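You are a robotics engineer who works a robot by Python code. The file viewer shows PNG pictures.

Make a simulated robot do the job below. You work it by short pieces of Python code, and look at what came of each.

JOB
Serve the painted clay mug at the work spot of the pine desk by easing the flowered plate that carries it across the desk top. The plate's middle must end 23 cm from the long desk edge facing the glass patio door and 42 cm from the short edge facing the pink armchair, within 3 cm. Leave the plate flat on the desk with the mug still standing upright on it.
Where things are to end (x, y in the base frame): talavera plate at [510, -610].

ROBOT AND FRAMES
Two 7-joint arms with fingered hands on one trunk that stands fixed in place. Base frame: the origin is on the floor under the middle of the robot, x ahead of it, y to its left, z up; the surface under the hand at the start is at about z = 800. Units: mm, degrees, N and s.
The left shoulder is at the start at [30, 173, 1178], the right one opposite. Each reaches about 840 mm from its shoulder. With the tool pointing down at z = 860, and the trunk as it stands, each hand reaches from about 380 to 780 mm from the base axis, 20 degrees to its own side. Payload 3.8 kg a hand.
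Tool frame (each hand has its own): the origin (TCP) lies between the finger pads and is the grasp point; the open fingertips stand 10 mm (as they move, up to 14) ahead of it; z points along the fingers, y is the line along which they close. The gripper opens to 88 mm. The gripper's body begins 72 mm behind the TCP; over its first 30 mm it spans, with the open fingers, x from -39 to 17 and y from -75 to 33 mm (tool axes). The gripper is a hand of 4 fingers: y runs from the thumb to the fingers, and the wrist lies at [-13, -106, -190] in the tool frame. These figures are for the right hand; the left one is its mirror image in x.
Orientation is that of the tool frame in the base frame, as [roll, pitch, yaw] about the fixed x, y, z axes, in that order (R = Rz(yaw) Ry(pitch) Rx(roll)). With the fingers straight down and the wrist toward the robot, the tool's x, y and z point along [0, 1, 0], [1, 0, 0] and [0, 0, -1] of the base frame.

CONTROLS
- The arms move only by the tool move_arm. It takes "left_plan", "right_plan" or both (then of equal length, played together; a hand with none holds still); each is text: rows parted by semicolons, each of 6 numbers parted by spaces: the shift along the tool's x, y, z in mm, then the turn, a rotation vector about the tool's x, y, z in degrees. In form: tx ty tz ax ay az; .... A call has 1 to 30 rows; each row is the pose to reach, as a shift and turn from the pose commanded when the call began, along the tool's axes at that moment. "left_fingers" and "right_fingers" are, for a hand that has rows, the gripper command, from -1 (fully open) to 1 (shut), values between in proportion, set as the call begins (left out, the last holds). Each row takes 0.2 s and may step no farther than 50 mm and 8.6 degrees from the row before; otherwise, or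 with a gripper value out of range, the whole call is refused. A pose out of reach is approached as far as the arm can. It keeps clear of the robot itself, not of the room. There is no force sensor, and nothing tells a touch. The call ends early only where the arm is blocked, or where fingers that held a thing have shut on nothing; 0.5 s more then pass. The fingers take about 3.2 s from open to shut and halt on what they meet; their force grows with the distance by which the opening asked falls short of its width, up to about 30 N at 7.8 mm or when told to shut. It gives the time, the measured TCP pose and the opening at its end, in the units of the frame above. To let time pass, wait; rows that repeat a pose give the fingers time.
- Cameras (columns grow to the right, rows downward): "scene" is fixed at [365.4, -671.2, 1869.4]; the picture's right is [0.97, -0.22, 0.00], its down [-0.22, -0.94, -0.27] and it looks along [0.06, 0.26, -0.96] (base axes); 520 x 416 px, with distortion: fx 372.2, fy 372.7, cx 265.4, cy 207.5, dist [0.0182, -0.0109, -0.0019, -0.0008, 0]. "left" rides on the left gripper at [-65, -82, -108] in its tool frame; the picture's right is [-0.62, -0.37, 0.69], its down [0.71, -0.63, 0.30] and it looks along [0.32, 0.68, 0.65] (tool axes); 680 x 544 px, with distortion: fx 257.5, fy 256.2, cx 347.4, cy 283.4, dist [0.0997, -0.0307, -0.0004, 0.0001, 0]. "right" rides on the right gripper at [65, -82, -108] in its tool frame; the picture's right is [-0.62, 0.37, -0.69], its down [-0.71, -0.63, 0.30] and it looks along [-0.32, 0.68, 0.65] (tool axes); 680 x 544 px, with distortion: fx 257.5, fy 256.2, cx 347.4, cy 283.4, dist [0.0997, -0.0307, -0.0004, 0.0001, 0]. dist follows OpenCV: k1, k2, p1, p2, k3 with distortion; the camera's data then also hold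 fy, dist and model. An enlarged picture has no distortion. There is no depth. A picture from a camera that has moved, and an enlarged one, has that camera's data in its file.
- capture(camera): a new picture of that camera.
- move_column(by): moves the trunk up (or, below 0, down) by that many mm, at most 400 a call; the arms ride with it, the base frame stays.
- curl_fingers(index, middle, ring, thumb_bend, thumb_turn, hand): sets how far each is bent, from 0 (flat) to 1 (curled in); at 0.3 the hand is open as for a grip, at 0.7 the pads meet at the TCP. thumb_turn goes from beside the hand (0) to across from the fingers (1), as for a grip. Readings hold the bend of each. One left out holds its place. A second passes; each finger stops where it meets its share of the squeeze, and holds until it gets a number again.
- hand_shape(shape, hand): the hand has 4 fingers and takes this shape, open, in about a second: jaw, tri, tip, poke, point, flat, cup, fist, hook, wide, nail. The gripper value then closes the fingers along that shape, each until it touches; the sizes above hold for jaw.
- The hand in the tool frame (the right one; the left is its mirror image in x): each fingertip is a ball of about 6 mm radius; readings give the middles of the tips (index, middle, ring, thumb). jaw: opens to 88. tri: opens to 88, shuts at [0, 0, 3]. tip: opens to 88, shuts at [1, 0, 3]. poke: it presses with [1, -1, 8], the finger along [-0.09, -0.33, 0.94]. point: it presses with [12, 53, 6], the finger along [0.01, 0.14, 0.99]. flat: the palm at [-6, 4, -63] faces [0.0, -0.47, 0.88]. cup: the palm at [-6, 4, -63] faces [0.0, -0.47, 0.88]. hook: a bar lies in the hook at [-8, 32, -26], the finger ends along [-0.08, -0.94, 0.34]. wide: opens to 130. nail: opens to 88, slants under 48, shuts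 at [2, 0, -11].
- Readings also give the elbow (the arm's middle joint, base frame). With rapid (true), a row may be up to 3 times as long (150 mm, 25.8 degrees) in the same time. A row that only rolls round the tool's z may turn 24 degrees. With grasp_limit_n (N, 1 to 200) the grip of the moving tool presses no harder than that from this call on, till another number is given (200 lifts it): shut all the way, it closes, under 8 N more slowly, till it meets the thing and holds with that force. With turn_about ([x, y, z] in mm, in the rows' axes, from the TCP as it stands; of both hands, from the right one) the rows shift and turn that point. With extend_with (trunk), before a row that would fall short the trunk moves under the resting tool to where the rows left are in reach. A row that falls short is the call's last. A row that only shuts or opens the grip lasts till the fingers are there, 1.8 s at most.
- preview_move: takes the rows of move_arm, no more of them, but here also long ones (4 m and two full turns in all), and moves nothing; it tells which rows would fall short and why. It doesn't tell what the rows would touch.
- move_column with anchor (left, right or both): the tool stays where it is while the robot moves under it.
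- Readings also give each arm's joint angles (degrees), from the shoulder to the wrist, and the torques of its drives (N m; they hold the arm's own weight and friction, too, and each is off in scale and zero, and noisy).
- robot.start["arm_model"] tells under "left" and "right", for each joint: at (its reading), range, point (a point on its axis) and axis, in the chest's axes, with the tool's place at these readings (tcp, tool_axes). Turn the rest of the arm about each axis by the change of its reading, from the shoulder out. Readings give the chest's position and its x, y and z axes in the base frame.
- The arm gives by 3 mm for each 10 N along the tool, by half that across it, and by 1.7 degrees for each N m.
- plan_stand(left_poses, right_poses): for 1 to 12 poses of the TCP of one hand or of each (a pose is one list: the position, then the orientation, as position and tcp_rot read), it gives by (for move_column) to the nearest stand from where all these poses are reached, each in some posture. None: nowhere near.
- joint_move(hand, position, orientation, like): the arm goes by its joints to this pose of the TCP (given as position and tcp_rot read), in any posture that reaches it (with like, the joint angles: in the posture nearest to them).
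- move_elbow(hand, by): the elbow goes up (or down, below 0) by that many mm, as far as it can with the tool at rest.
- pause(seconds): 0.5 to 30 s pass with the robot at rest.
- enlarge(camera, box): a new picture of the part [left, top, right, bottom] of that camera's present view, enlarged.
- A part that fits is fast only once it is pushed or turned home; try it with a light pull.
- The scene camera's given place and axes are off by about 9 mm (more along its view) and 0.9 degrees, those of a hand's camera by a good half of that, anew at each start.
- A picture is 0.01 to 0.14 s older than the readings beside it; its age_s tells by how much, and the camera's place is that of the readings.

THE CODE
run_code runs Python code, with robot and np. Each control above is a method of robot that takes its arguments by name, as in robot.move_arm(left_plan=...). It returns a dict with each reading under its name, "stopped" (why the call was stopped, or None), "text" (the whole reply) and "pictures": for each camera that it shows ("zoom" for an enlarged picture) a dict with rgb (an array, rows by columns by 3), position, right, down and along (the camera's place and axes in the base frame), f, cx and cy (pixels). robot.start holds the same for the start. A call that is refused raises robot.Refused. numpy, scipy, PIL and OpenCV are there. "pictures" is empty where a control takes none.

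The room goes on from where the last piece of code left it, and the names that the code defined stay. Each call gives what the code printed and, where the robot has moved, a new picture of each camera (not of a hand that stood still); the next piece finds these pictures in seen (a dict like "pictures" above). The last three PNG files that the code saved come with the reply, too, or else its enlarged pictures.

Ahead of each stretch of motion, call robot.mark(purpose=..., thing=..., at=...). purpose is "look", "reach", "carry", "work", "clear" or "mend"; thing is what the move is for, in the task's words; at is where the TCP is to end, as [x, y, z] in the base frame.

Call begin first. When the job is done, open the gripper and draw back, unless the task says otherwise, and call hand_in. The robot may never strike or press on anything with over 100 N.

Request:
begin()

```text
The code runs in /workdir/runs/start0.
time: 0.0
left_position: [554.5, -42.6, 1052.6]
left_tcp_rot: [-180.0, 0.0, 90.0]
left_grip_width: 87.7
left_shape: jaw
left_bend: [0.3, 0.3, 0.3, 0.3, 0.97]
left_fingertips: [[-4.4, 49.1, 1.6], [9.0, 49.6, 2.5], [23.7, 50.1, 0.1], [0.1, -48.5, 1.2]]
left_joint angles: [-26.9, 45.6, 0.0, 95.4, 106.4, -32.6, -97.2]
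left_joint torques: [-5.39, -14.73, 1.73, -4.16, -0.27, 0.28, 0.15]
left_elbow: [257.4, 134.0, 1406.1]
right_position: [307.0, -397.9, 1097.8]
right_tcp_rot: [180.0, 0.1, 90.0]
right_grip_width: 87.8
right_shape: jaw
right_bend: [0.3, 0.3, 0.3, 0.3, 0.97]
right_fingertips: [[5.4, 49.6, 1.8], [-9.3, 50.2, 2.9], [-23.5, 49.5, 0.7], [0.9, -50.0, 1.0]]
right_joint angles: [66.2, -9.4, 17.0, 133.3, -130.6, -24.5, 84.6]
right_joint torques: [-1.52, -8.06, 1.34, -3.41, 0.4, -0.01, 0.03]
right_elbow: [32.8, -265.0, 1486.1]
trunk travel left (down, up): [-185.0, 405.0]
chest position: [0.9, -0.2, 1178.4]
chest axes: [[1.0, 0.0, -0.0002], [0.0, 1.0, 0.0001], [0.0002, -0.0001, 1.0]]
at 0 s; pictures: scene, right, left
```

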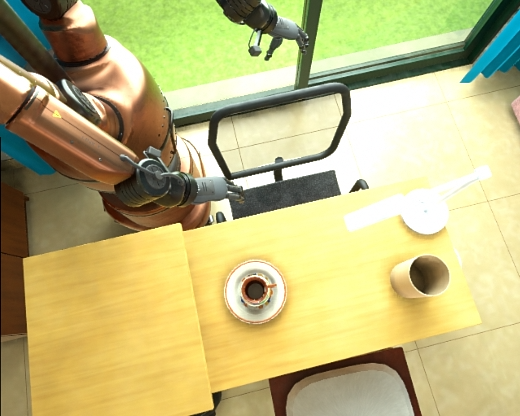

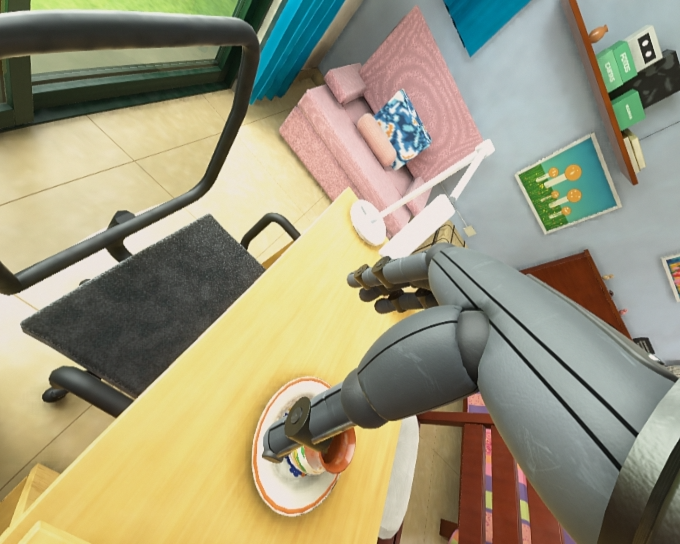

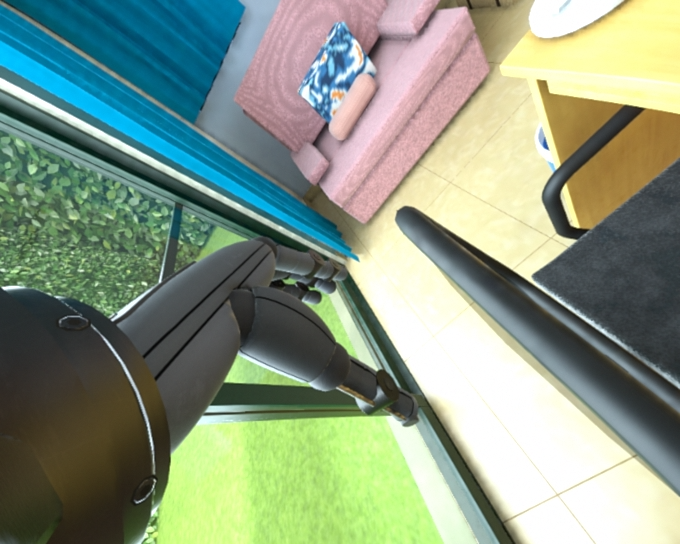

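```python
import numpy as np, cv2
from PIL import Image
print(robot.start.keys())
for k,v in robot.start['pictures'].items():
    print(k,{a:(b if a!='rgb' else b.shape) for a,b in v.items()})
print(robot.start['arm_model'])
z=robot.enlarge(camera='scene',box=[205,250,305,330])
print(z['text'])
zp=z['pictures']['zoom']
print({a:(b if a!='rgb' else b.shape) for a,b in zp.items()})
z2=robot.enlarge(camera='right',box=[220,360,420,530])
zr=z2['pictures']['zoom']
z3=robot.enlarge(camera='scene',box=[160,140,505,416])
zs=z3['pictures']['zoom']
```

```text
dict_keys(['stopped', 'text', 'time', 'left_position', 'left_tcp_rot', 'left_grip_width', 'left_shape', 'left_bend', 'left_fingertips', 'left_joint angles', 'left_joint torques', 'left_elbow', 'right_position', 'right_tcp_rot', 'right_grip_width', 'right_shape', 'right_bend', 'right_fingertips', 'right_joint angles', 'right_joint torques', 'right_elbow', 'trunk travel left (down, up)', 'chest position', 'chest axes', 'pictures', 'arm_model'])
scene {'position': array([ 365.4, -671.2, 1869.4]), 'right': array([ 0.9745, -0.2242,  0.    ]), 'down': array([-0.2161, -0.9393, -0.2664]), 'along': array([ 0.0597,  0.2596, -0.9639]), 'f': 372.2, 'cx': 265.4, 'cy': 207.5, 'fy': 372.7, 'dist': array([ 0.0182, -0.0109, -0.0019, -0.0008,  0.    ]), 'model': 'radial', 'age_s': 0.072, 'rgb': (416, 520, 3)}
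right {'position': array([ 222.9, -332.5, 1206.7]), 'right': array([ 0.3684, -0.6198,  0.6929]), 'down': array([-0.63  , -0.7145, -0.3041]), 'along': array([ 0.6836, -0.3245, -0.6538]), 'f': 257.5, 'cx': 347.4, 'cy': 283.4, 'fy': 256.2, 'dist': array([ 0.0997, -0.0307, -0.0004,  0.0001,  0.    ]), 'model': 'radial', 'age_s': 0.04, 'rgb': (544, 680, 3)}
left {'position': array([ 473.1, -106.9, 1160.7]), 'right': array([-0.3684, -0.6206, -0.6922]), 'down': array([-0.6304,  0.7141, -0.3046]), 'along': array([ 0.6833,  0.3242, -0.6542]), 'f': 257.5, 'cx': 347.4, 'cy': 283.4, 'fy': 256.2, 'dist': array([ 0.0997, -0.0307, -0.0004,  0.0001,  0.    ]), 'model': 'radial', 'age_s': 0.04, 'rgb': (544, 680, 3)}
{'left': {'at': [-26.93, 45.58, 0.01, 95.39, 106.38, -32.6, -97.25], 'range': [[-129.0, 129.0], [-84.0, 118.0], [-147.0, 147.0], [2.0, 147.0], [-164.0, 164.0], [-115.0, 115.0], [-172.0, 172.0]], 'point': [[29.8, 119.3, -148.3], [29.7, 173.6, 0.3], [91.3, 167.4, 74.6], [257.1, 133.7, 228.1], [335.2, 78.7, 193.2], [448.8, -29.4, 65.4], [490.9, -29.4, 9.5]], 'axis': [[-0.0002, 0.343, 0.9393], [0.4531, 0.8374, -0.3057], [-0.6366, 0.0639, -0.7685], [0.4531, 0.8374, -0.3057], [-0.5615, 0.5345, 0.6317], [-0.7921, -0.1262, -0.5972], [-0.6021, 0.0001, 0.7985]], 'slides': [False, False, False, False, False, False, False], 'tcp': [554.8, -42.0, -124.4], 'tool_axes': [[0.0, 1.0, -0.0001], [1.0, 0.0, 0.0003], [0.0003, -0.0001, -1.0]]}, 'right': {'at': [66.21, -9.43, 16.97, 133.34, -130.61, -24.5, 84.59], 'range': [[-129.0, 129.0], [-84.0, 118.0], [-147.0, 147.0], [2.0, 147.0], [-164.0, 164.0], [-115.0, 115.0], [-172.0, 172.0]], 'point': [[29.8, -119.1, -148.3], [29.7, -173.3, 0.3], [23.3, -192.4, 94.9], [31.3, -263.7, 311.8], [94.6, -326.5, 263.0], [199.1, -410.1, 111.2], [241.3, -410.1,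 55.3]], 'axis': [[0.0002, 0.3428, -0.9394], [0.915, 0.379, 0.1385], [-0.0663, -0.1973, 0.9781], [0.759, 0.6263, 0.1778], [0.5165, -0.413, -0.7501], [-0.795, 0.0942, -0.5993], [0.602, -0.0002, -0.7985]], 'slides': [False, False, False, False, False, False, False], 'tcp': [305.1, -397.5, -78.6], 'tool_axes': [[0.0, 1.0, -0.0002], [1.0, 0.0, 0.0002], [0.0002, -0.0002, -1.0]]}}
5.20 times; it has an f, cx and cy of its own
{'position': array([ 365.4, -671.2, 1869.4]), 'right': array([ 0.9745, -0.2242,  0.    ]), 'down': array([-0.2161, -0.9393, -0.2664]), 'along': array([ 0.0597,  0.2596, -0.9639]), 'f': 1935.3, 'cx': 313.9, 'cy': -219.9, 'age_s': 0.072, 'rgb': (417, 520, 3)}
at 0 s; pictures: 002_zoom.png, 003_zoom.png, 004_zoom.png
```

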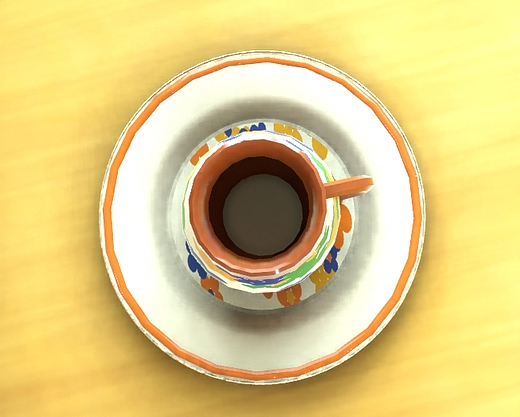

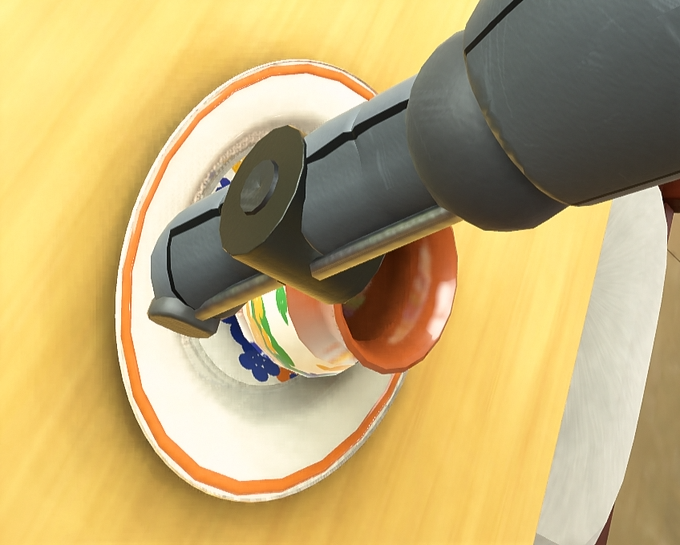

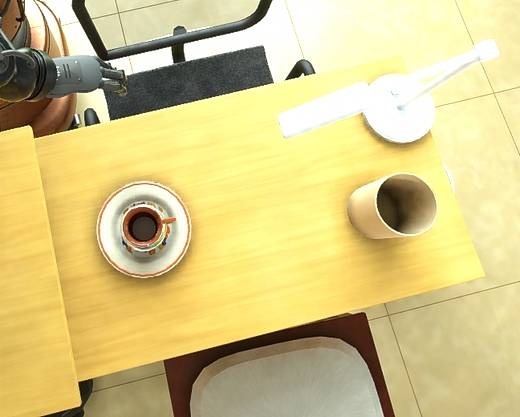

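```python
def ray(p,u,v):
    if 'dist' in p:
        K=np.array([[p['f'],0,p['cx']],[0,p['fy'],p['cy']],[0,0,1]])
        x,y=cv2.undistortPoints(np.array([[[u,v]]],float),K,np.array(p['dist']))[0,0]
    else:
        x=(u-p['cx'])/p['f'];y=(v-p['cy'])/p.get('fy',p['f'])
    d=x*np.array(p['right'])+y*np.array(p['down'])+np.array(p['along'])
    return np.array(p['position']),d/np.linalg.norm(d)
def onz(p,u,v,z):
    o,d=ray(p,u,v); return o+d*(z-o[2])/d[2]
def proj(p,P):
    P=np.atleast_2d(P)-p['position']
    c=np.stack([P@p['right'],P@p['down'],P@p['along']],1)
    K=np.array([[p['f'],0,p['cx']],[0,p.get('fy',p['f']),p['cy']],[0,0,1]])
    return cv2.projectPoints(c,np.zeros(3),np.zeros(3),K,np.array(p.get('dist',np.zeros(5))))[0][:,0]
def tri(*rs):
    A=np.zeros((3,3));b=np.zeros(3)
    for o,d in rs:
        M=np.eye(3)-np.outer(d,d);A+=M;b+=M@o
    P=np.linalg.solve(A,b)
    return P,[np.linalg.norm(np.cross(P-o,d)) for o,d in rs]
S=robot.start['pictures']
np.set_printoptions(precision=1,suppress=True)
print('corner',tri(ray(S['scene'],428,177),ray(S['right'],349,186),ray(S['left'],502,65)))
for z in (720,740,760,780,800):
    print(z,[onz(S['scene'],*q,z)[:2] for q in [(428,177),(480,323),(184,231),(212,392),(255,292),(181,224)]])
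a=robot.enlarge(camera='right',box=[0,410,170,544])['pictures']['zoom']
b=robot.enlarge(camera='right',box=[300,140,500,300])['pictures']['zoom']
c=robot.enlarge(camera='scene',box=[140,180,260,276])['pictures']['zoom']
```

```text
corner (array([ 945.2, -389. ,  781. ]), [np.float64(6.922072896104191), np.float64(10.454849105147328), np.float64(5.355259559286286)])
720 [array([ 977.7, -380.6]), array([ 972.8, -847. ]), array([ 169.9, -379. ]), array([ 169.8, -852.4]), array([ 346.9, -611.9]), array([ 164.5, -354.6])]
740 [array([ 967. , -385.7]), array([ 962.2, -843.9]), array([ 173.3, -384.1]), array([ 173.2, -849.2]), array([ 347.2, -613. ]), array([ 168. , -360.1])]
760 [array([ 956.4, -390.8]), array([ 951.6, -840.9]), array([ 176.7, -389.2]), array([ 176.7, -846.1]), array([ 347.5, -614. ]), array([ 171.5, -365.6])]
780 [array([ 945.7, -395.8]), array([ 941.1, -837.8]), array([ 180.1, -394.3]), array([ 180.1, -842.9]), array([ 347.9, -615. ]), array([ 175. , -371.1])]
800 [array([ 935.1, -400.9]), array([ 930.5, -834.8]), array([ 183.5, -399.3]), array([ 183.5, -839.8]), array([ 348.2, -616.1]), array([ 178.5, -376.7])]
at 0 s; pictures: 005_zoom.png, 006_zoom.png, 007_zoom.png
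```

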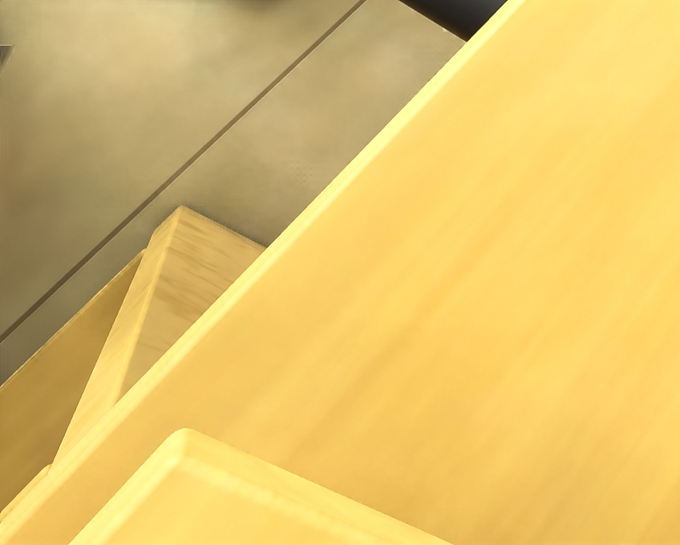

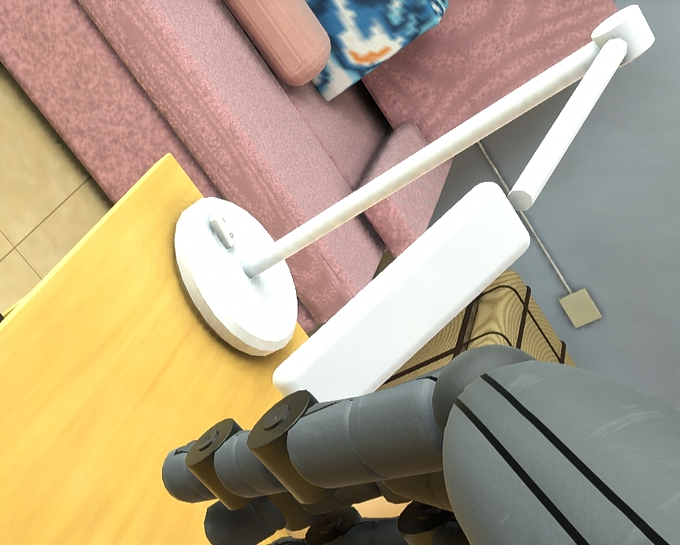

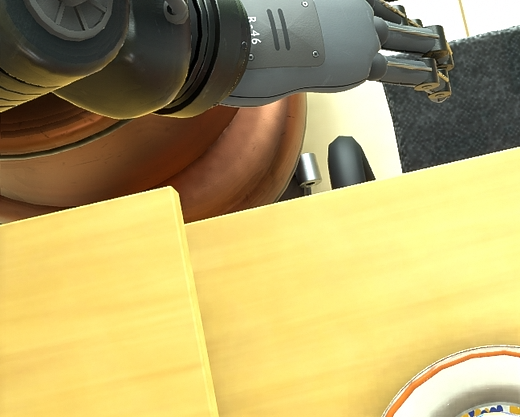

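```python
from scipy.optimize import least_squares
print('block corner',tri(ray(c,172,188),ray(a,184,440)))
print('lamp head',tri(ray(zs,283,135),ray(b,278,385)))
def ringpts(p,cen,mask_r):
    im=p['rgb'].astype(float)
    m=(im[...,0]>170)&(im[...,1]<0.68*im[...,0])&(im[...,2]<0.42*im[...,0])
    return m
m1=ringpts(zp,0,0);m2=ringpts(zr,0,0)
ys,xs=np.nonzero(m1);k=np.hypot(xs-262,ys-218)>135;P1=np.c_[xs[k],ys[k]]
ys,xs=np.nonzero(m2);k=((xs<180)|(ys<120)|(ys>400))&(xs<420);P2=np.c_[xs[k],ys[k]]
def circ(P):
    f=lambda q:np.hypot(P[:,0]-q[0],P[:,1]-q[1])-q[2]
    r=least_squares(f,[*P[:,:2].mean(0),80],loss='soft_l1');return r.x,np.median(abs(r.fun))
for z in (770,780,790,800,810,820,830):
    print(z,circ(np.array([onz(zp,*q,z) for q in P1[::5]])),circ(np.array([onz(zr,*q,z) for q in P2[::5]])))
M1=[(190,206),(258,138),(327,205),(260,277),(208,158),(308,160),(310,252),(210,255)]
M2=[(337,310),(345,345),(362,366),(390,373),(422,358),(445,325),(456,280),(452,235)]
for z in (860,870,880,890,900,910):
    print(z,circ(np.array([onz(zp,*q,z) for q in M1])),circ(np.array([onz(zr,*q,z) for q in M2])))
# fingertips in scene for calibration
from scipy.spatial.transform import Rotation as Rot
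def Rm(rpy): return Rot.from_euler('xyz',rpy,degrees=True).as_matrix()
st=robot.start
for h in ('right','left'):
    T=np.array(st[h+'_position'])+np.array(st[h+'_fingertips'])@Rm(st[h+'_tcp_rot']).T
    print(h,proj(S['scene'],T), proj(c,T),proj(S[h],T))
d=robot.enlarge(camera='left',box=[470,0,680,168])['pictures']['zoom']
e=robot.enlarge(camera='scene',box=[380,150,500,246])['pictures']['zoom']
```

```text
block corner (array([ 174.4, -387.1,  848.6]), [np.float64(9.540054305155092), np.float64(9.54005430515506)])
lamp head (array([ 624.9, -509.2,  931.4]), [np.float64(15.058051261901781), np.float64(15.05805126190155)])
770 (array([ 349.1, -612.4,   85.7]), np.float64(0.8129017253545285)) (array([ 344.1, -634.1,   94. ]), np.float64(1.0597186053212937))
780 (array([ 349.3, -612.9,   84.9]), np.float64(0.8056271308639182)) (array([ 341.3, -627.2,   91.9]), np.float64(1.0357128168345753))
790 (array([ 349.4, -613.4,   84.2]), np.float64(0.7983490803992552)) (array([ 338.5, -620.3,   89.7]), np.float64(1.0116936550166855))
800 (array([ 349.6, -614. ,   83.4]), np.float64(0.7910675552906667)) (array([ 335.7, -613.4,   87.5]), np.float64(0.9876607112267664))
810 (array([ 349.7, -614.5,   82.6]), np.float64(0.7837825493657462)) (array([ 333. , -606.5,   85.4]), np.float64(0.9636136858586895))
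820 (array([ 349.9, -615. ,   81.8]), np.float64(0.7764940536470988)) (array([ 330.2, -599.6,   83.2]), np.float64(0.9395520932442025))
830 (array([ 350. , -615.6,   81. ]), np.float64(0.7692020790160683)) (array([ 327.4, -592.6,   81.1]), np.float64(0.9154755800111047))
860 (array([ 349.7, -612.8,   34.8]), np.float64(0.339079519868573)) (array([ 340.5, -626.9,   37.4]), np.float64(0.37555542452224344))
870 (array([ 349.8, -613.4,   34.4]), np.float64(0.3359247793554836)) (array([ 337.1, -618.5,   36.3]), np.float64(0.3661328640496144))
880 (array([ 350. , -613.9,   34.1]), np.float64(0.33276513014738285)) (array([ 333.7, -610. ,   35.3]), np.float64(0.35662897511209124))
890 (array([ 350.1, -614.5,   33.7]), np.float64(0.3296006380285341)) (array([ 330.3, -601.5,   34.2]), np.float64(0.34704017325444525))
900 (array([ 350.3, -615.1,   33.4]), np.float64(0.3264312269820273)) (array([ 327. , -593. ,   33.1]), np.float64(0.33736583017674704))
910 (array([ 350.4, -615.7,   33. ]), np.float64(0.32325694019650797)) (array([ 323.6, -584.5,   32. ]), np.float64(0.3276037205685416))
right [[233.  182.9]
 [234.7 189.2]
 [235.6 195.1]
 [188.4 194.4]] [[402.7  13. ]
 [409.9  40.4]
 [413.9  65.6]
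 [209.5  63. ]] [[361.1 272.6]
 [372.4 287.1]
 [385.6 300.4]
 [293.7 414.7]]
left [[301.1  44.5]
 [299.9  40.4]
 [298.8  35. ]
 [263.8  50.2]] [[ 697.6 -583.6]
 [ 692.7 -601.2]
 [ 687.8 -624.3]
 [ 536.6 -559.1]] [[334.1 274.8]
 [323.5 288.2]
 [309.  300.9]
 [401.7 417.5]]
at 0 s; pictures: 008_zoom.png, 009_zoom.png
```

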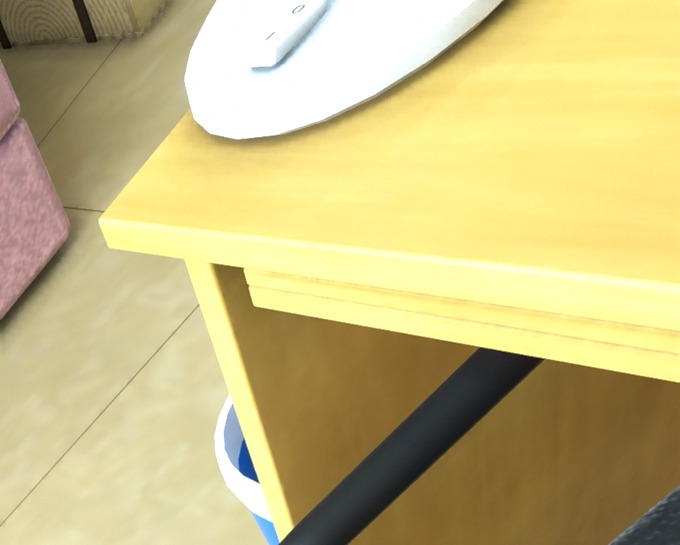

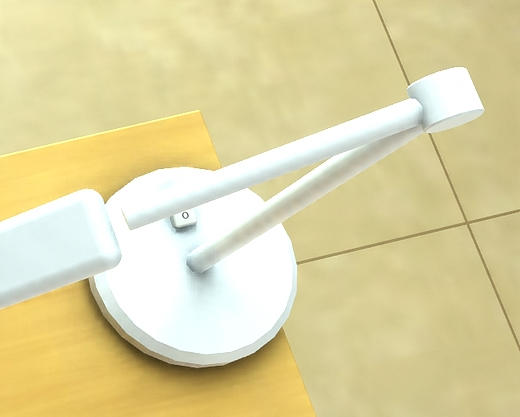

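```python
def tips(st,h): return np.array(st[h+'_position'])+np.array(st[h+'_fingertips'])@Rm(st[h+'_tcp_rot']).T
f1=robot.enlarge(camera='scene',box=[180,155,267,225])['pictures']['zoom']
f2=robot.enlarge(camera='scene',box=[240,5,327,75])['pictures']['zoom']
f3=robot.enlarge(camera='right',box=[210,230,510,470])['pictures']['zoom']
def draw(p,P,name,r=6):
    im=np.ascontiguousarray(p['rgb']).copy()
    for X,q in zip(P,proj(p,P)):
        rr=r*p['f']/((X-p['position'])@p['along'])
        cv2.circle(im,(int(q[0]),int(q[1])),max(1,int(rr)),(255,0,0),1)
    Image.fromarray(im).save(name)
draw(f1,tips(st,'right'),'f1.png');draw(f2,tips(st,'left'),'f2.png');draw(f3,tips(st,'right'),'f3.png')
print(proj(f1,tips(st,'right')),proj(f2,tips(st,'left')),proj(f3,tips(st,'right')))
```

```text
[[316.5 166.1]
 [326.4 203.7]
 [332.  238.4]
 [ 50.9 234.8]] [[364.5 234.7]
 [357.8 210.4]
 [351.  178.5]
 [142.1 268.6]] [[344.7  99.3]
 [371.  133.3]
 [401.8 164.2]
 [190.5 425. ]]
at 0 s; pictures: f1.png, f2.png, f3.png
```

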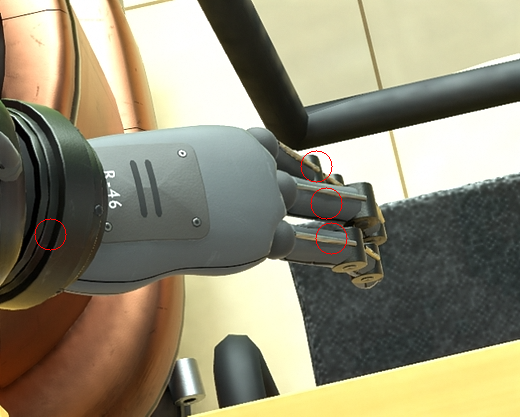

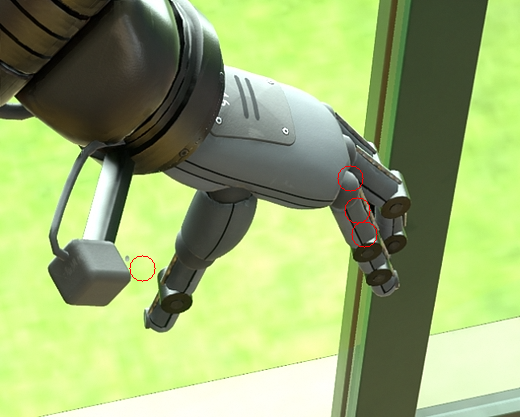

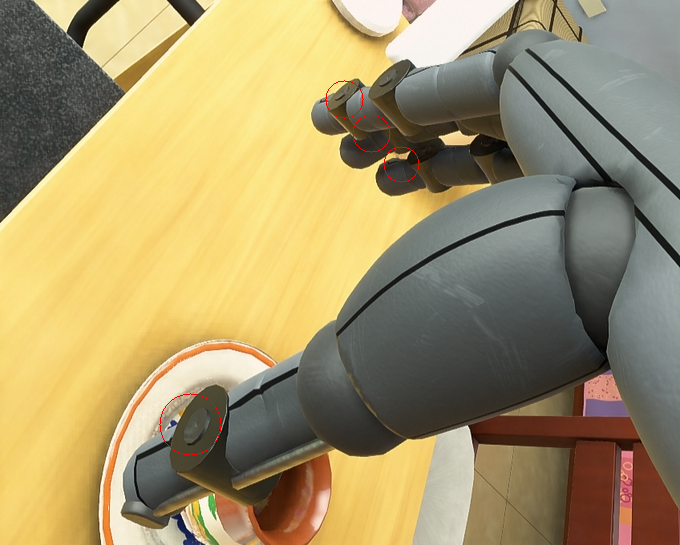

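```python
f4=robot.enlarge(camera='left',box=[210,230,510,470])['pictures']['zoom']
draw(f4,tips(st,'left'),'f4.png');print(proj(f4,tips(st,'left')))
def corr(p,q):
    p=dict(p);B=np.stack([p['right'],p['down'],p['along']],1)
    p['position']=np.array(p['position'])+B@q[:3]
    B2=B@Rot.from_rotvec(np.radians(q[3:])).as_matrix()
    p['right'],p['down'],p['along']=B2.T
    return p
def dl(p,uv,X):
    o,dd=ray(p,*uv);return np.cross(X-o,dd)
def res(x):
    qs,qr,ql=x[:6],x[6:12],x[12:18]
    C=x[18:21];Bk=x[21:24];pl=x[24:28];mg=x[28:32];ang=x[32]
    r=[qs[:3]/7,qs[3:]/.6,qr[:3]/4,qr[3:]/.4,ql[:3]/4,ql[3:]/.4]
    r+=[dl(corr(e,qs),(199,111),C)/1.5,dl(corr(b,qr),(168,155),C)/1.5,dl(corr(d,ql),(104,216),C)/1.5]
    r+=[dl(corr(c,qs),(172,188),Bk)/2,dl(corr(a,qr),(184,440),Bk)/2]
    for p,q,P,cc in ((zp,qs,P1[::len(P1)//16],pl),(zr,qr,P2[::len(P2)//16],pl),(zp,qs,M1,mg),(zr,qr,M2,mg)):
        pp=corr(p,q);W=np.array([onz(pp,*u,cc[2]) for u in P])
        r.append((np.hypot(W[:,0]-cc[0],W[:,1]-cc[1])-cc[3])/1.2)
    for p,q,P in ((c,qs,[(190,223),(518,148)]),(a,qr,[(512,0),(60,462)]),(d,ql,[(678,286)])):
        pp=corr(p,q);W=np.array([onz(pp,*u,C[2]) for u in P])
        r.append((W[:,1]-C[1]-np.tan(np.radians(ang))*(W[:,0]-C[0]))/1.5)
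    T=tips(st,'right')
    for X,u in zip(T,[(329,118),(358,151),(394,180),(154,478)]): r.append(dl(corr(f3,qr),u,X)/6)
    T=tips(st,'left')
    r+=[dl(corr(f2,qs),(385,283),T[0])/5,dl(corr(f2,qs),(160,319),T[3])/5]
    return np.concatenate(r)
x0=np.r_[np.zeros(18),930,-380,790,170,-380,850,340,-610,810,84,340,-610,880,34,0]
sol=least_squares(res,x0);x=sol.x
sd=np.sqrt(np.diag(np.linalg.inv(sol.jac.T@sol.jac)))
print(x[:6],x[6:12],x[12:18]);print('corner',x[18:21],'block',x[21:24],'plate',x[24:28],'mug',x[28:32],x[32]);print(sd[18:],sol.cost)
```

```text
[[281.7 104.2]
 [257.1 135.7]
 [223.3 165.5]
 [436.2 430.9]]
[-5.7 -3.8 -6.1  0.7 -0.5  0.5] [ 2.2 -4.5  4.9  0.1  0.  -0.1] [-0.8 -2.6 -1.6  0.   0.1 -0.3]
corner [ 920.3 -378.3  802.1] block [ 179.9 -379.7  899.5] plate [ 336.3 -596.2  823.7   82.3] mug [ 337.  -597.   894.3   33.9] 0.011991752404664852
[6.5 3.4 6.  3.3 3.  8.4 2.9 3.7 5.1 0.8 2.8 3.5 4.4 0.5 0.3] 21.52348186696115
at 0 s; pictures: f4.png
```

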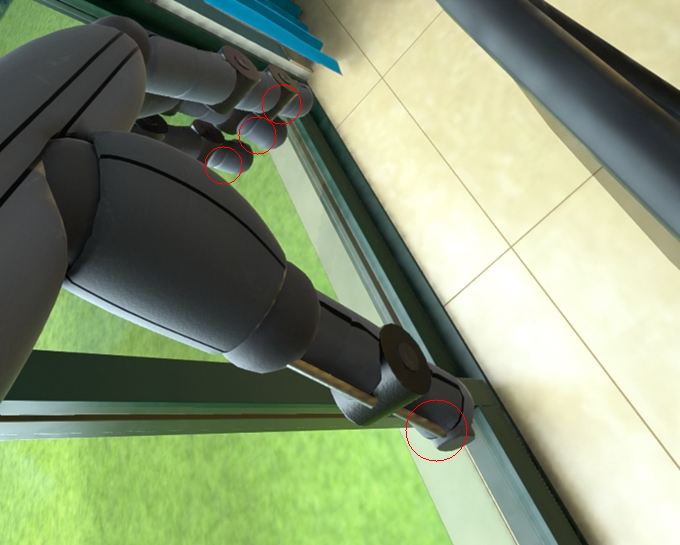

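```python
qs,qr,ql=x[:6].copy(),x[6:12].copy(),x[12:18].copy()
print('lamp head hinge end',tri(ray(corr(e,qs),128,218),ray(corr(b,qr),520,200)))
for zz in (1000,1050,1100,1150): print(onz(corr(zs,qs),283,128,zz))
print('outer radius',circ(np.array([onz(corr(zp,qs),*u,822) for u in [(99,220),(424,218),(262,50),(262,385)]])))
cmdP=np.array(st['right_position'],float);cmdR=Rm([180,0,90])
def rows(poses,P0=None,R0=None):
    P0=cmdP if P0 is None else P0;R0=cmdR if R0 is None else R0
    out=[]
    for P,R in poses:
        t=R0.T@(np.array(P)-P0);w=np.degrees(Rot.from_matrix(R0.T@R).as_rotvec())
        out.append(' '.join('%.2f'%v for v in np.r_[t,w]))
    return '; '.join(out)
def ease(n): 
    t=np.arange(1,n+1)/n; return t*t*(3-2*t)
yaw=-7.2
A=np.array([242,-588,935.])
ctrl=np.array([250,-575,1060.])
app=[((1-s)**2*cmdP+2*s*(1-s)*ctrl+s*s*A,Rm([180,0,90+(yaw-90)*s])) for s in ease(18)]
Rp=Rm([180,0,yaw])
rest=[([242,-588,870],Rp),([242,-588,815],Rp),([300,-593,815],Rp),([360,-598,815],Rp),([430,-603,815],Rp),([405,-600,830],Rp),([390,-580,960],Rp)]
print(robot.preview_move(right_plan=rows(app+rest))['text'])
```

```text
lamp head hinge end (array([ 724.9, -496.8, 1071.1]), [np.float64(1.6149723751668594), np.float64(1.6149723751667941)])
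[ 591.6 -506.6 1000. ]
[ 578.4 -515.8 1050. ]
[ 565.2 -525.  1100. ]
[ 552.  -534.2 1150. ]
outer radius (array([ 336.3, -595.8,   86.9]), np.float64(0.30833579705774383))
every row is in reach
right fingertips at the last pose, as now bent (base frame): [[387.0, -629.0, 959.0], [373.0, -628.0, 958.0], [359.0, -626.0, 961.0], [395.0, -530.0, 960.0]]
at 0 s; pictures: scene
```

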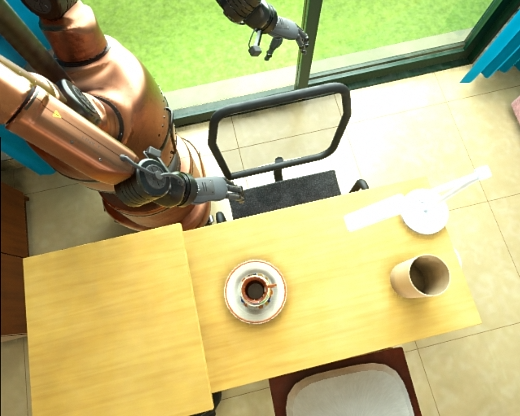

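```python
def go(poses,**k):
    global cmdP,cmdR
    r=robot.move_arm(right_plan=rows(poses),**k)
    cmdP=np.array(poses[-1][0],float);cmdR=poses[-1][1]
    print('stopped',r['stopped']);print('\n'.join(l for l in r['text'].split('\n') if not l.startswith('left')))
    return r
robot.mark(purpose='reach',thing='flowered plate',at=[242,-588,815])
r1=go(app)
```

```text
stopped None
time: 4.7
right_position: [241.0, -587.9, 935.3]
right_tcp_rot: [179.9, -0.2, -7.2]
right_grip_width: 87.8
right_shape: jaw
right_bend: [0.3, 0.3, 0.3, 0.3, 0.97]
right_fingertips: [[5.4, 49.6, 1.8], [-9.3, 50.2, 2.9], [-23.5, 49.5, 0.7], [0.9, -50.0, 1.0]]
right_joint angles: [28.6, 28.7, -32.5, 119.0, 66.6, -22.4, -27.0]
right_joint torques: [-2.91, -13.29, -0.45, -1.94, -0.19, -0.32, 0.06]
right_elbow: [180.2, -364.3, 1395.8]
right joints allow a turn about the tool's z of: [300.0, -60.0]
trunk travel left (down, up): [-185.0, 405.0]
chest position: [0.8, -0.2, 1178.7]
chest axes: [[1.0, 0.0, -0.0002], [0.0, 1.0, 0.0001], [0.0002, -0.0001, 1.0]]
at 5 s; pictures: scene, right
```

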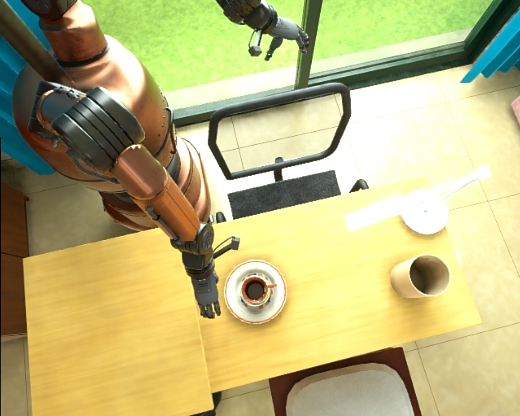

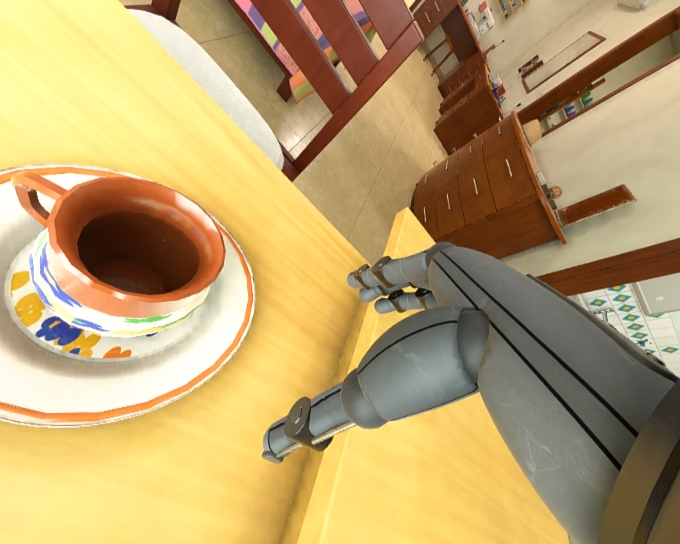

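```python
g=seen['right'];gs=seen['scene']
m=ringpts(g,0,0);ys,xs=np.nonzero(m)
gc=corr(g,qr)
W=np.array([onz(gc,u,v,823) for u,v in zip(xs,ys)]);rr=np.hypot(W[:,0]-336,W[:,1]-596)
k=(rr>70)&(rr<95)&(xs<260)&((ys>380)|(xs>228))
P3=np.c_[xs[k],ys[k]]
print(len(P3),circ(W[k]))
M3=[(50,218),(66,194),(92,180),(125,177),(160,184),(195,203),(218,230),(224,257),(210,281),(180,297),(140,301),(100,287),(65,258)]
def res2(x):
    r=[res(x[:33])];pl=x[24:28];mg=x[28:32];pp=corr(g,x[6:12]);C=x[18:21]
    for P,cc in ((P3[::len(P3)//16],pl),(M3,mg)):
        W=np.array([onz(pp,*u,cc[2]) for u in P]);r.append((np.hypot(W[:,0]-cc[0],W[:,1]-cc[1])-cc[3])/1.2)
    W=np.array([onz(pp,*u,C[2]) for u in [(293,183),(345,240),(130,16)]]+[onz(corr(zs,x[:6]),*u,C[2]) for u in [(80,381),(484,275)]]+[onz(corr(zr,x[6:12]),*u,C[2]) for u in [(610,205),(535,540)]])
    r.append((W[:,1]-x[33]-np.tan(np.radians(x[32]))*(W[:,0]-C[0]))/2)
    return np.concatenate(r)
sol=least_squares(res2,np.r_[x,-820]);x2=sol.x
sd=np.sqrt(np.diag(np.linalg.inv(sol.jac.T@sol.jac)))
print(x2[:6],x2[6:12],x2[12:18]);print('corner',x2[18:21],'block',x2[21:24],'plate',x2[24:28],'mug',x2[28:32],x2[32:]);print(sd[18:],sol.cost)
h1=robot.enlarge(camera='right',box=[200,190,500,544])['pictures']['zoom']
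h2=robot.enlarge(camera='scene',box=[160,220,300,332])['pictures']['zoom']
```

```text
code3:14: RuntimeWarning: Mean of empty slice.
  r=least_squares(f,[*P[:,:2].mean(0),80],loss='soft_l1');return r.x,np.median(abs(r.fun))
numpy/_core/_methods.py:136: RuntimeWarning: invalid value encountered in divide
  ret = um.true_divide(
Traceback (most recent call last):
  File "code8", line 8, in <module>
    print(len(P3),circ(W[k]))
                  ~~~~^^^^^^
  File "code3", line 14, in circ
    r=least_squares(f,[*P[:,:2].mean(0),80],loss='soft_l1');return r.x,np.median(abs(r.fun))
ValueError: Initial guess is outside of provided bounds
at 5 s; pictures: none, as the robot has not moved
```

```python
rr=np.hypot(W[:,0]-336,W[:,1]+596)
k=(rr>70)&(rr<95)&(xs<260)&((ys>380)|(xs>228))
P3=np.c_[xs[k],ys[k]]
print(len(P3),circ(W[k]))
P3=np.array([(226,235),(241,257),(250,285),(251,305),(244,330),(228,352),(205,374),(170,396),(135,409),(100,416),(65,417),(30,413),(2,406),(20,170),(60,170)],float)
print(circ(np.array([onz(gc,*u,823) for u in P3])))
M3=[(50,218),(66,194),(92,180),(125,177),(160,184),(195,203),(218,230),(224,257),(210,281),(180,297),(140,301),(100,287),(65,258)]
def res2(x):
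    r=[res(x[:33])];pl=x[24:28];mg=x[28:32];pp=corr(g,x[6:12]);C=x[18:21]
    for P,cc in ((P3,pl),(M3,mg)):
        W=np.array([onz(pp,*u,cc[2]) for u in P]);r.append((np.hypot(W[:,0]-cc[0],W[:,1]-cc[1])-cc[3])/1.2)
    W=np.array([onz(pp,*u,C[2]) for u in [(293,183),(345,240),(130,16)]]+[onz(corr(zs,x[:6]),*u,C[2]) for u in [(80,381),(484,275)]]+[onz(corr(zr,x[6:12]),*u,C[2]) for u in [(610,205),(535,540)]])
    r.append((W[:,1]-x[33]-np.tan(np.radians(x[32]))*(W[:,0]-C[0]))/2)
    return np.concatenate(r)
sol=least_squares(res2,np.r_[x,-820]);x2=sol.x
sd=np.sqrt(np.diag(np.linalg.inv(sol.jac.T@sol.jac)))
print(x2[:6],x2[6:12],x2[12:18]);print('corner',x2[18:21],'block',x2[21:24],'plate',x2[24:28],'mug',x2[28:32],x2[32:]);print(sd[18:],sol.cost)
h1=robot.enlarge(camera='right',box=[200,190,500,544])['pictures']['zoom']
h2=robot.enlarge(camera='scene',box=[160,220,300,332])['pictures']['zoom']
```

```text
1572 (array([ 338.1, -595.9,   80.9]), np.float64(0.7545738276801117))
(array([ 338.5, -596. ,   81.7]), np.float64(0.4253105604803977))
[-7.6 -3.7 -7.3  0.7 -0.4  0.4] [ 3.4 -1.8  6.6  0.4 -0.2  0.3] [-1.7 -2.8 -1.3 -0.  -0.  -0.3]
corner [ 922.7 -377.3  802.2] block [ 180.8 -380.3  898.9] plate [ 337.8 -596.8  820.1   82.6] mug [ 338.1 -597.4  890.7   33.9] [   0.1 -820.9]
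[4.1 2.9 3.6 1.9 1.6 7.6 1.  1.2 3.3 0.5 1.1 1.3 3.2 0.4 0.2 4. ] 32.17011552469108
at 5 s; pictures: 018_zoom.png, 019_zoom.png
```

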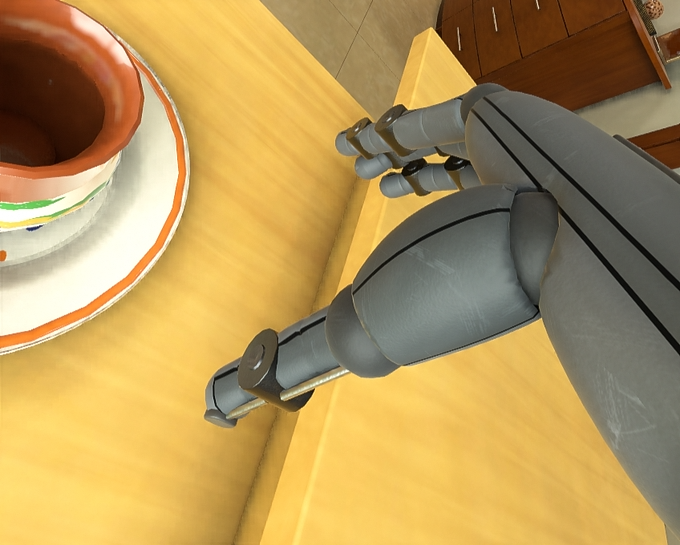

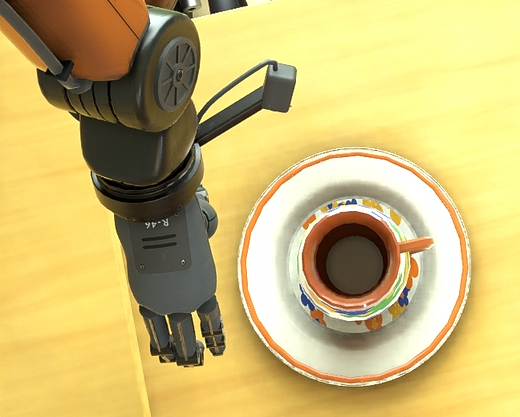

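```python
qs,qr,ql=x2[:6].copy(),x2[6:12].copy(),x2[12:18].copy()
foot=np.array([onz(corr(h1,qr),*u,800) for u in [(237,540),(300,350),(365,180)]]);print('block foot',foot)
print('far corner',tri(ray(corr(h1,qr),430,30),ray(corr(gs,qs),213,408)))
assert foot[:,0].max()<195
robot.mark(purpose='reach',thing='flowered plate',at=[245,-589,814])
B=np.array([245,-589,814.])
r2=go([(cmdP+(B-cmdP)*s,Rp) for s in ease(9)])
```

```text
block foot [[ 129.3 -498.   800. ]
 [ 129.6 -596.1  800. ]
 [ 120.6 -755.5  800. ]]
far corner (array([ 181.7, -841.9,  899.7]), [np.float64(0.6421251579205968), np.float64(0.6421251579205545)])
stopped None
time: 6.9
right_position: [243.8, -590.1, 813.1]
right_tcp_rot: [179.8, 0.0, -7.2]
right_grip_width: 87.8
right_shape: jaw
right_bend: [0.3, 0.3, 0.3, 0.3, 0.97]
right_fingertips: [[5.4, 49.6, 1.8], [-9.3, 50.2, 2.9], [-23.5, 49.5, 0.7], [0.9, -50.0, 1.0]]
right_joint angles: [41.6, 48.1, -21.3, 110.0, 47.8, -29.0, -4.4]
right_joint torques: [-3.43, -15.95, -0.58, -1.21, -0.07, -0.39, 0.07]
right_elbow: [216.7, -414.7, 1293.3]
right joints allow a turn about the tool's z of: [310.0, -70.0]
trunk travel left (down, up): [-185.0, 405.0]
chest position: [0.9, -0.3, 1178.7]
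chest axes: [[1.0, 0.0, -0.0002], [0.0, 1.0, 0.0002], [0.0002, -0.0002, 1.0]]
at 7 s; pictures: scene, right
```

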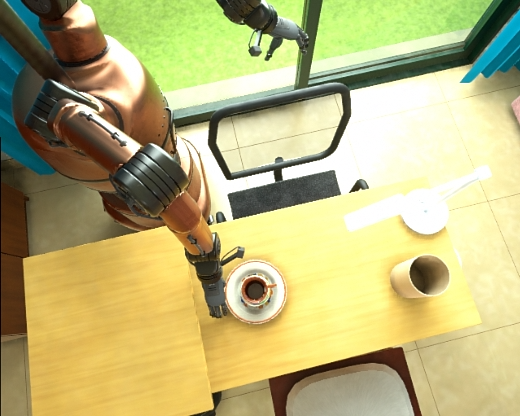

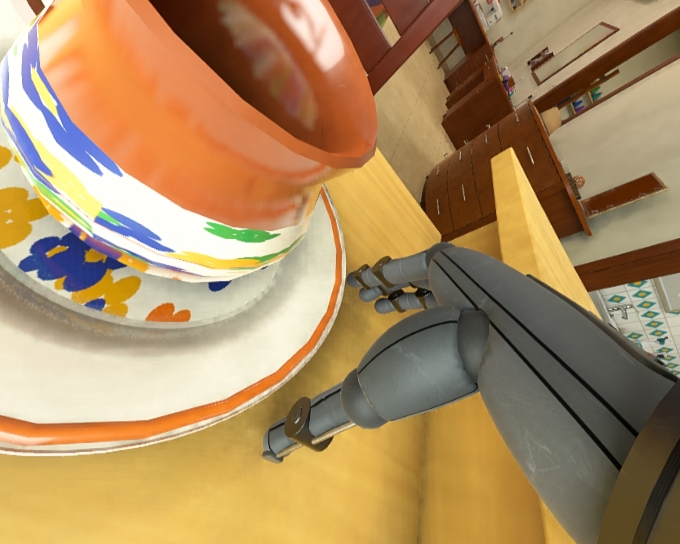

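```python
g2=seen['right']
P4=np.array([(328,207),(337,240),(339,275),(332,310),(312,343),(275,378),(230,405),(170,424),(110,432),(50,433),(5,427)],float)
for zz in (812,816,820,824,828): print(zz,circ(np.array([onz(corr(g2,qr),*u,zz) for u in P4])),circ(np.array([onz(corr(g,qr),*u,zz) for u in P3])))
print(tips(r2,'right'))
h3=robot.enlarge(camera='right',box=[200,220,460,480])['pictures']['zoom']
h4=robot.enlarge(camera='scene',box=[180,235,300,331])['pictures']['zoom']
```

```text
812 (array([ 338.6, -602.3,   85.4]), np.float64(0.2095815290890073)) (array([ 338.6, -599.8,   85.6]), np.float64(0.49699521962317306))
816 (array([ 337.7, -599.4,   82.3]), np.float64(0.20203240779494536)) (array([ 338.1, -598.4,   84.2]), np.float64(0.48837050808936056))
820 (array([ 336.9, -596.5,   79.1]), np.float64(0.1944643811099951)) (array([ 337.7, -597.1,   82.7]), np.float64(0.4797538545272175))
824 (array([ 336. , -593.6,   76. ]), np.float64(0.1868774393751096)) (array([ 337.2, -595.7,   81.2]), np.float64(0.4711450372061421))
828 (array([ 335.2, -590.7,   72.8]), np.float64(0.1792716436838191)) (array([ 336.8, -594.3,   79.7]), np.float64(0.46254391755797997))
[[ 242.9 -640.   811.5]
 [ 228.3 -638.7  810.4]
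 [ 214.3 -636.3  812.6]
 [ 251.  -540.6  811.9]]
at 7 s; pictures: 022_zoom.png, 023_zoom.png
```

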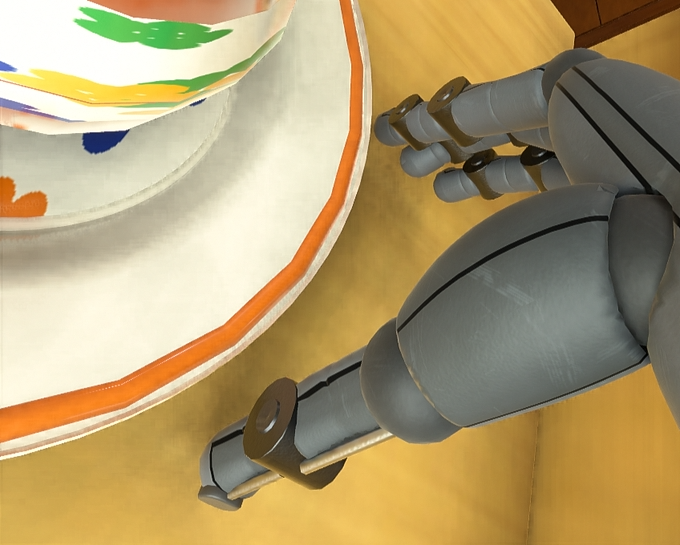

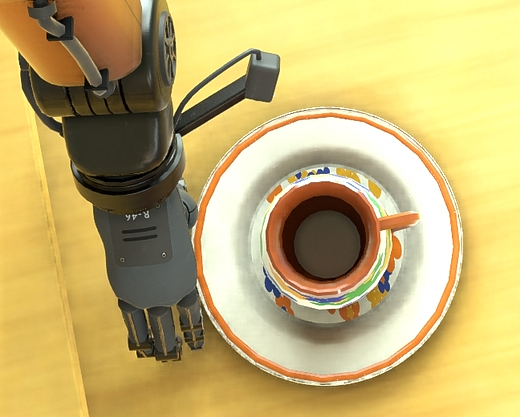

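```python
E=np.array([427,-602.5,812.5])
robot.mark(purpose='work',thing='flowered plate',at=E.tolist())
P0=cmdP.copy();u=(E-P0);u[2]=0;L=np.linalg.norm(u);u/=L
ds=[1.5,4.5,8,11.5,15,19,24,30,36,42,47,50,51]
path=[]
for s in ds:
    P=P0+u*s;P[2]=814-1.5*min(1,s/8);path.append((P,Rp))
r3=go(path)
h3=robot.enlarge(camera='right',box=[200,220,460,480])['pictures']['zoom']
h4=robot.enlarge(camera='scene',box=[195,232,315,328])['pictures']['zoom']
```

```text
stopped None
time: 10.0
right_position: [294.4, -593.0, 812.1]
right_tcp_rot: [179.8, -0.1, -7.2]
right_grip_width: 80.2
right_shape: jaw
right_bend: [0.34, 0.3, 0.3, 0.35, 0.97]
right_fingertips: [[4.6, 44.8, 2.9], [-9.3, 50.2, 2.9], [-23.5, 49.5, 0.7], [1.5, -51.0, 0.8]]
right_joint angles: [34.0, 52.2, -25.8, 102.1, 63.4, -24.2, -14.2]
right_joint torques: [-4.94, -16.15, 0.02, -1.58, -0.2, -0.08, 0.06]
right_elbow: [248.0, -386.8, 1280.3]
right joints allow a turn about the tool's z of: [130.0, -70.0]
trunk travel left (down, up): [-185.0, 405.0]
chest position: [0.7, -0.3, 1178.7]
chest axes: [[1.0, -0.0001, -0.0001], [0.0001, 1.0, 0.0002], [0.0001, -0.0002, 1.0]]
at 11 s; pictures: scene, right, 025_zoom.png, 026_zoom.png
```

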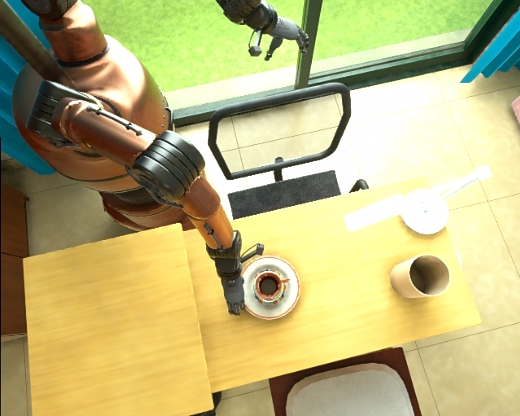

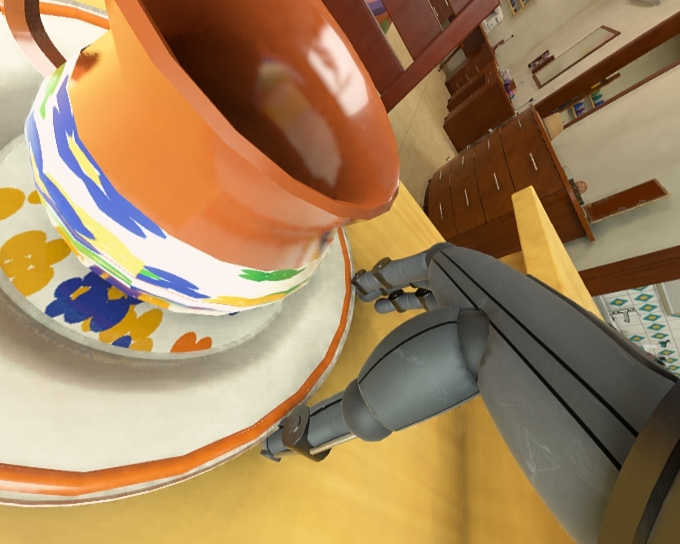

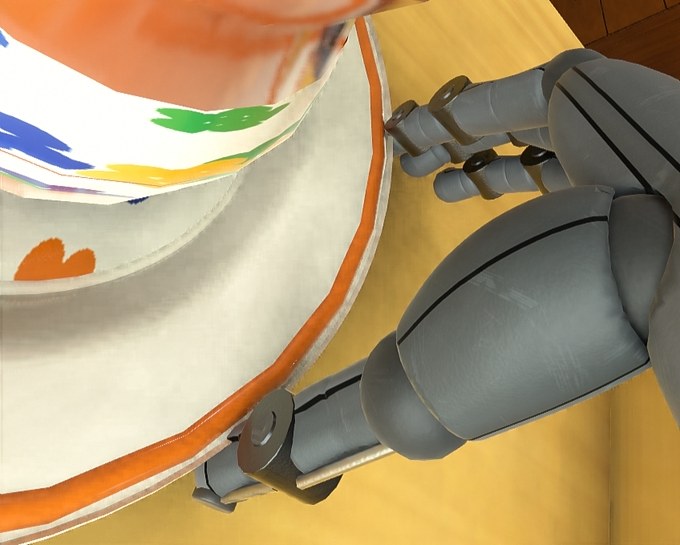

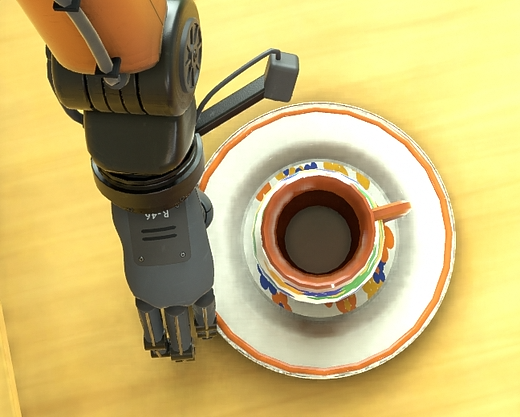

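```python
def plate_scene(p,guess,z=816):
    m=ringpts(p,0,0);ys,xs=np.nonzero(m);pc=corr(p,qs)
    W=np.array([onz(pc,u_,v_,z) for u_,v_ in zip(xs[::3],ys[::3])]);cc=np.array(guess,float)
    for lo,hi in ((66,105),(76,90)):
        rr=np.hypot(*(W[:,:2]-cc[:2]).T);k=(rr>lo)&(rr<hi);cc,err=circ(W[k])
    return cc,err
print('start',plate_scene(zp,[338,-597]));print('now',plate_scene(h4,[376,-595]))
g3=seen['right'];m=ringpts(g3,0,0);ys,xs=np.nonzero(m)
P5=np.array([(343,240),(348,275),(346,310),(333,350),(308,390),(270,425),(225,452),(170,470),(100,481),(40,480),(3,477),(30,3),(75,14),(100,22)],float)
for zz in (812,816,820): print(zz,circ(np.array([onz(corr(g3,qr),*u_,zz) for u_ in P5])))
print(tips(r3,'right'))
```

```text
start (array([ 337.6, -596.7,   82.8]), np.float64(0.8254985498666443))
now (array([ 376.8, -593.7,   82.9]), np.float64(0.7017007056626667))
812 (array([ 378.2, -598.4,   87.4]), np.float64(0.5876971369638824))
816 (array([ 377.7, -595.7,   84.2]), np.float64(0.5674559497706184))
820 (array([ 377.2, -593.1,   80.9]), np.float64(0.5471175234122398))
[[ 293.4 -638.   809.4]
 [ 278.9 -641.6  809.4]
 [ 264.9 -639.2  811.5]
 [ 302.3 -542.6  811.1]]
at 11 s; pictures: none, as the robot has not moved
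```

```python
E=np.array([427,-607.5,812.5])
robot.mark(purpose='work',thing='flowered plate',at=E.tolist())
v=np.minimum(1,np.minimum((np.arange(22)+.5)/3,(21.5-np.arange(22))/4));s_=np.cumsum(v)/v.sum()
P0=cmdP.copy()
r4=go([(P0+(E-P0)*s,Rp) for s in s_])
h3=robot.enlarge(camera='right',box=[200,220,460,480])['pictures']['zoom']
h4=robot.enlarge(camera='scene',box=[245,225,365,321])['pictures']['zoom']
print(plate_scene(h4,[508,-609]))
```

```text
stopped None
time: 15.9
right_position: [425.7, -607.7, 812.4]
right_tcp_rot: [180.0, 0.0, -7.1]
right_grip_width: 74.3
right_shape: jaw
right_bend: [0.39, 0.3, 0.3, 0.38, 0.98]
right_fingertips: [[5.0, 40.4, 4.3], [-9.3, 50.2, 2.9], [-23.5, 49.5, 0.7], [0.4, -46.0, 0.7]]
right_joint angles: [34.6, 61.7, -14.6, 72.4, 105.8, -33.8, -59.4]
right_joint torques: [-5.42, -18.75, 0.31, -3.21, -0.36, 0.07, 0.09]
right_elbow: [273.5, -385.0, 1231.8]
right joints allow a turn about the tool's z of: [40.0, -20.0]
trunk travel left (down, up): [-185.0, 405.0]
chest position: [-0.1, -0.2, 1177.2]
chest axes: [[1.0, 0.0, -0.0002], [0.0, 1.0, 0.0001], [0.0002, -0.0001, 1.0]]
(array([ 509. , -606.9,   82.7]), np.float64(0.6777367104906418))
at 17 s; pictures: scene, right, 029_zoom.png, 030_zoom.png
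```

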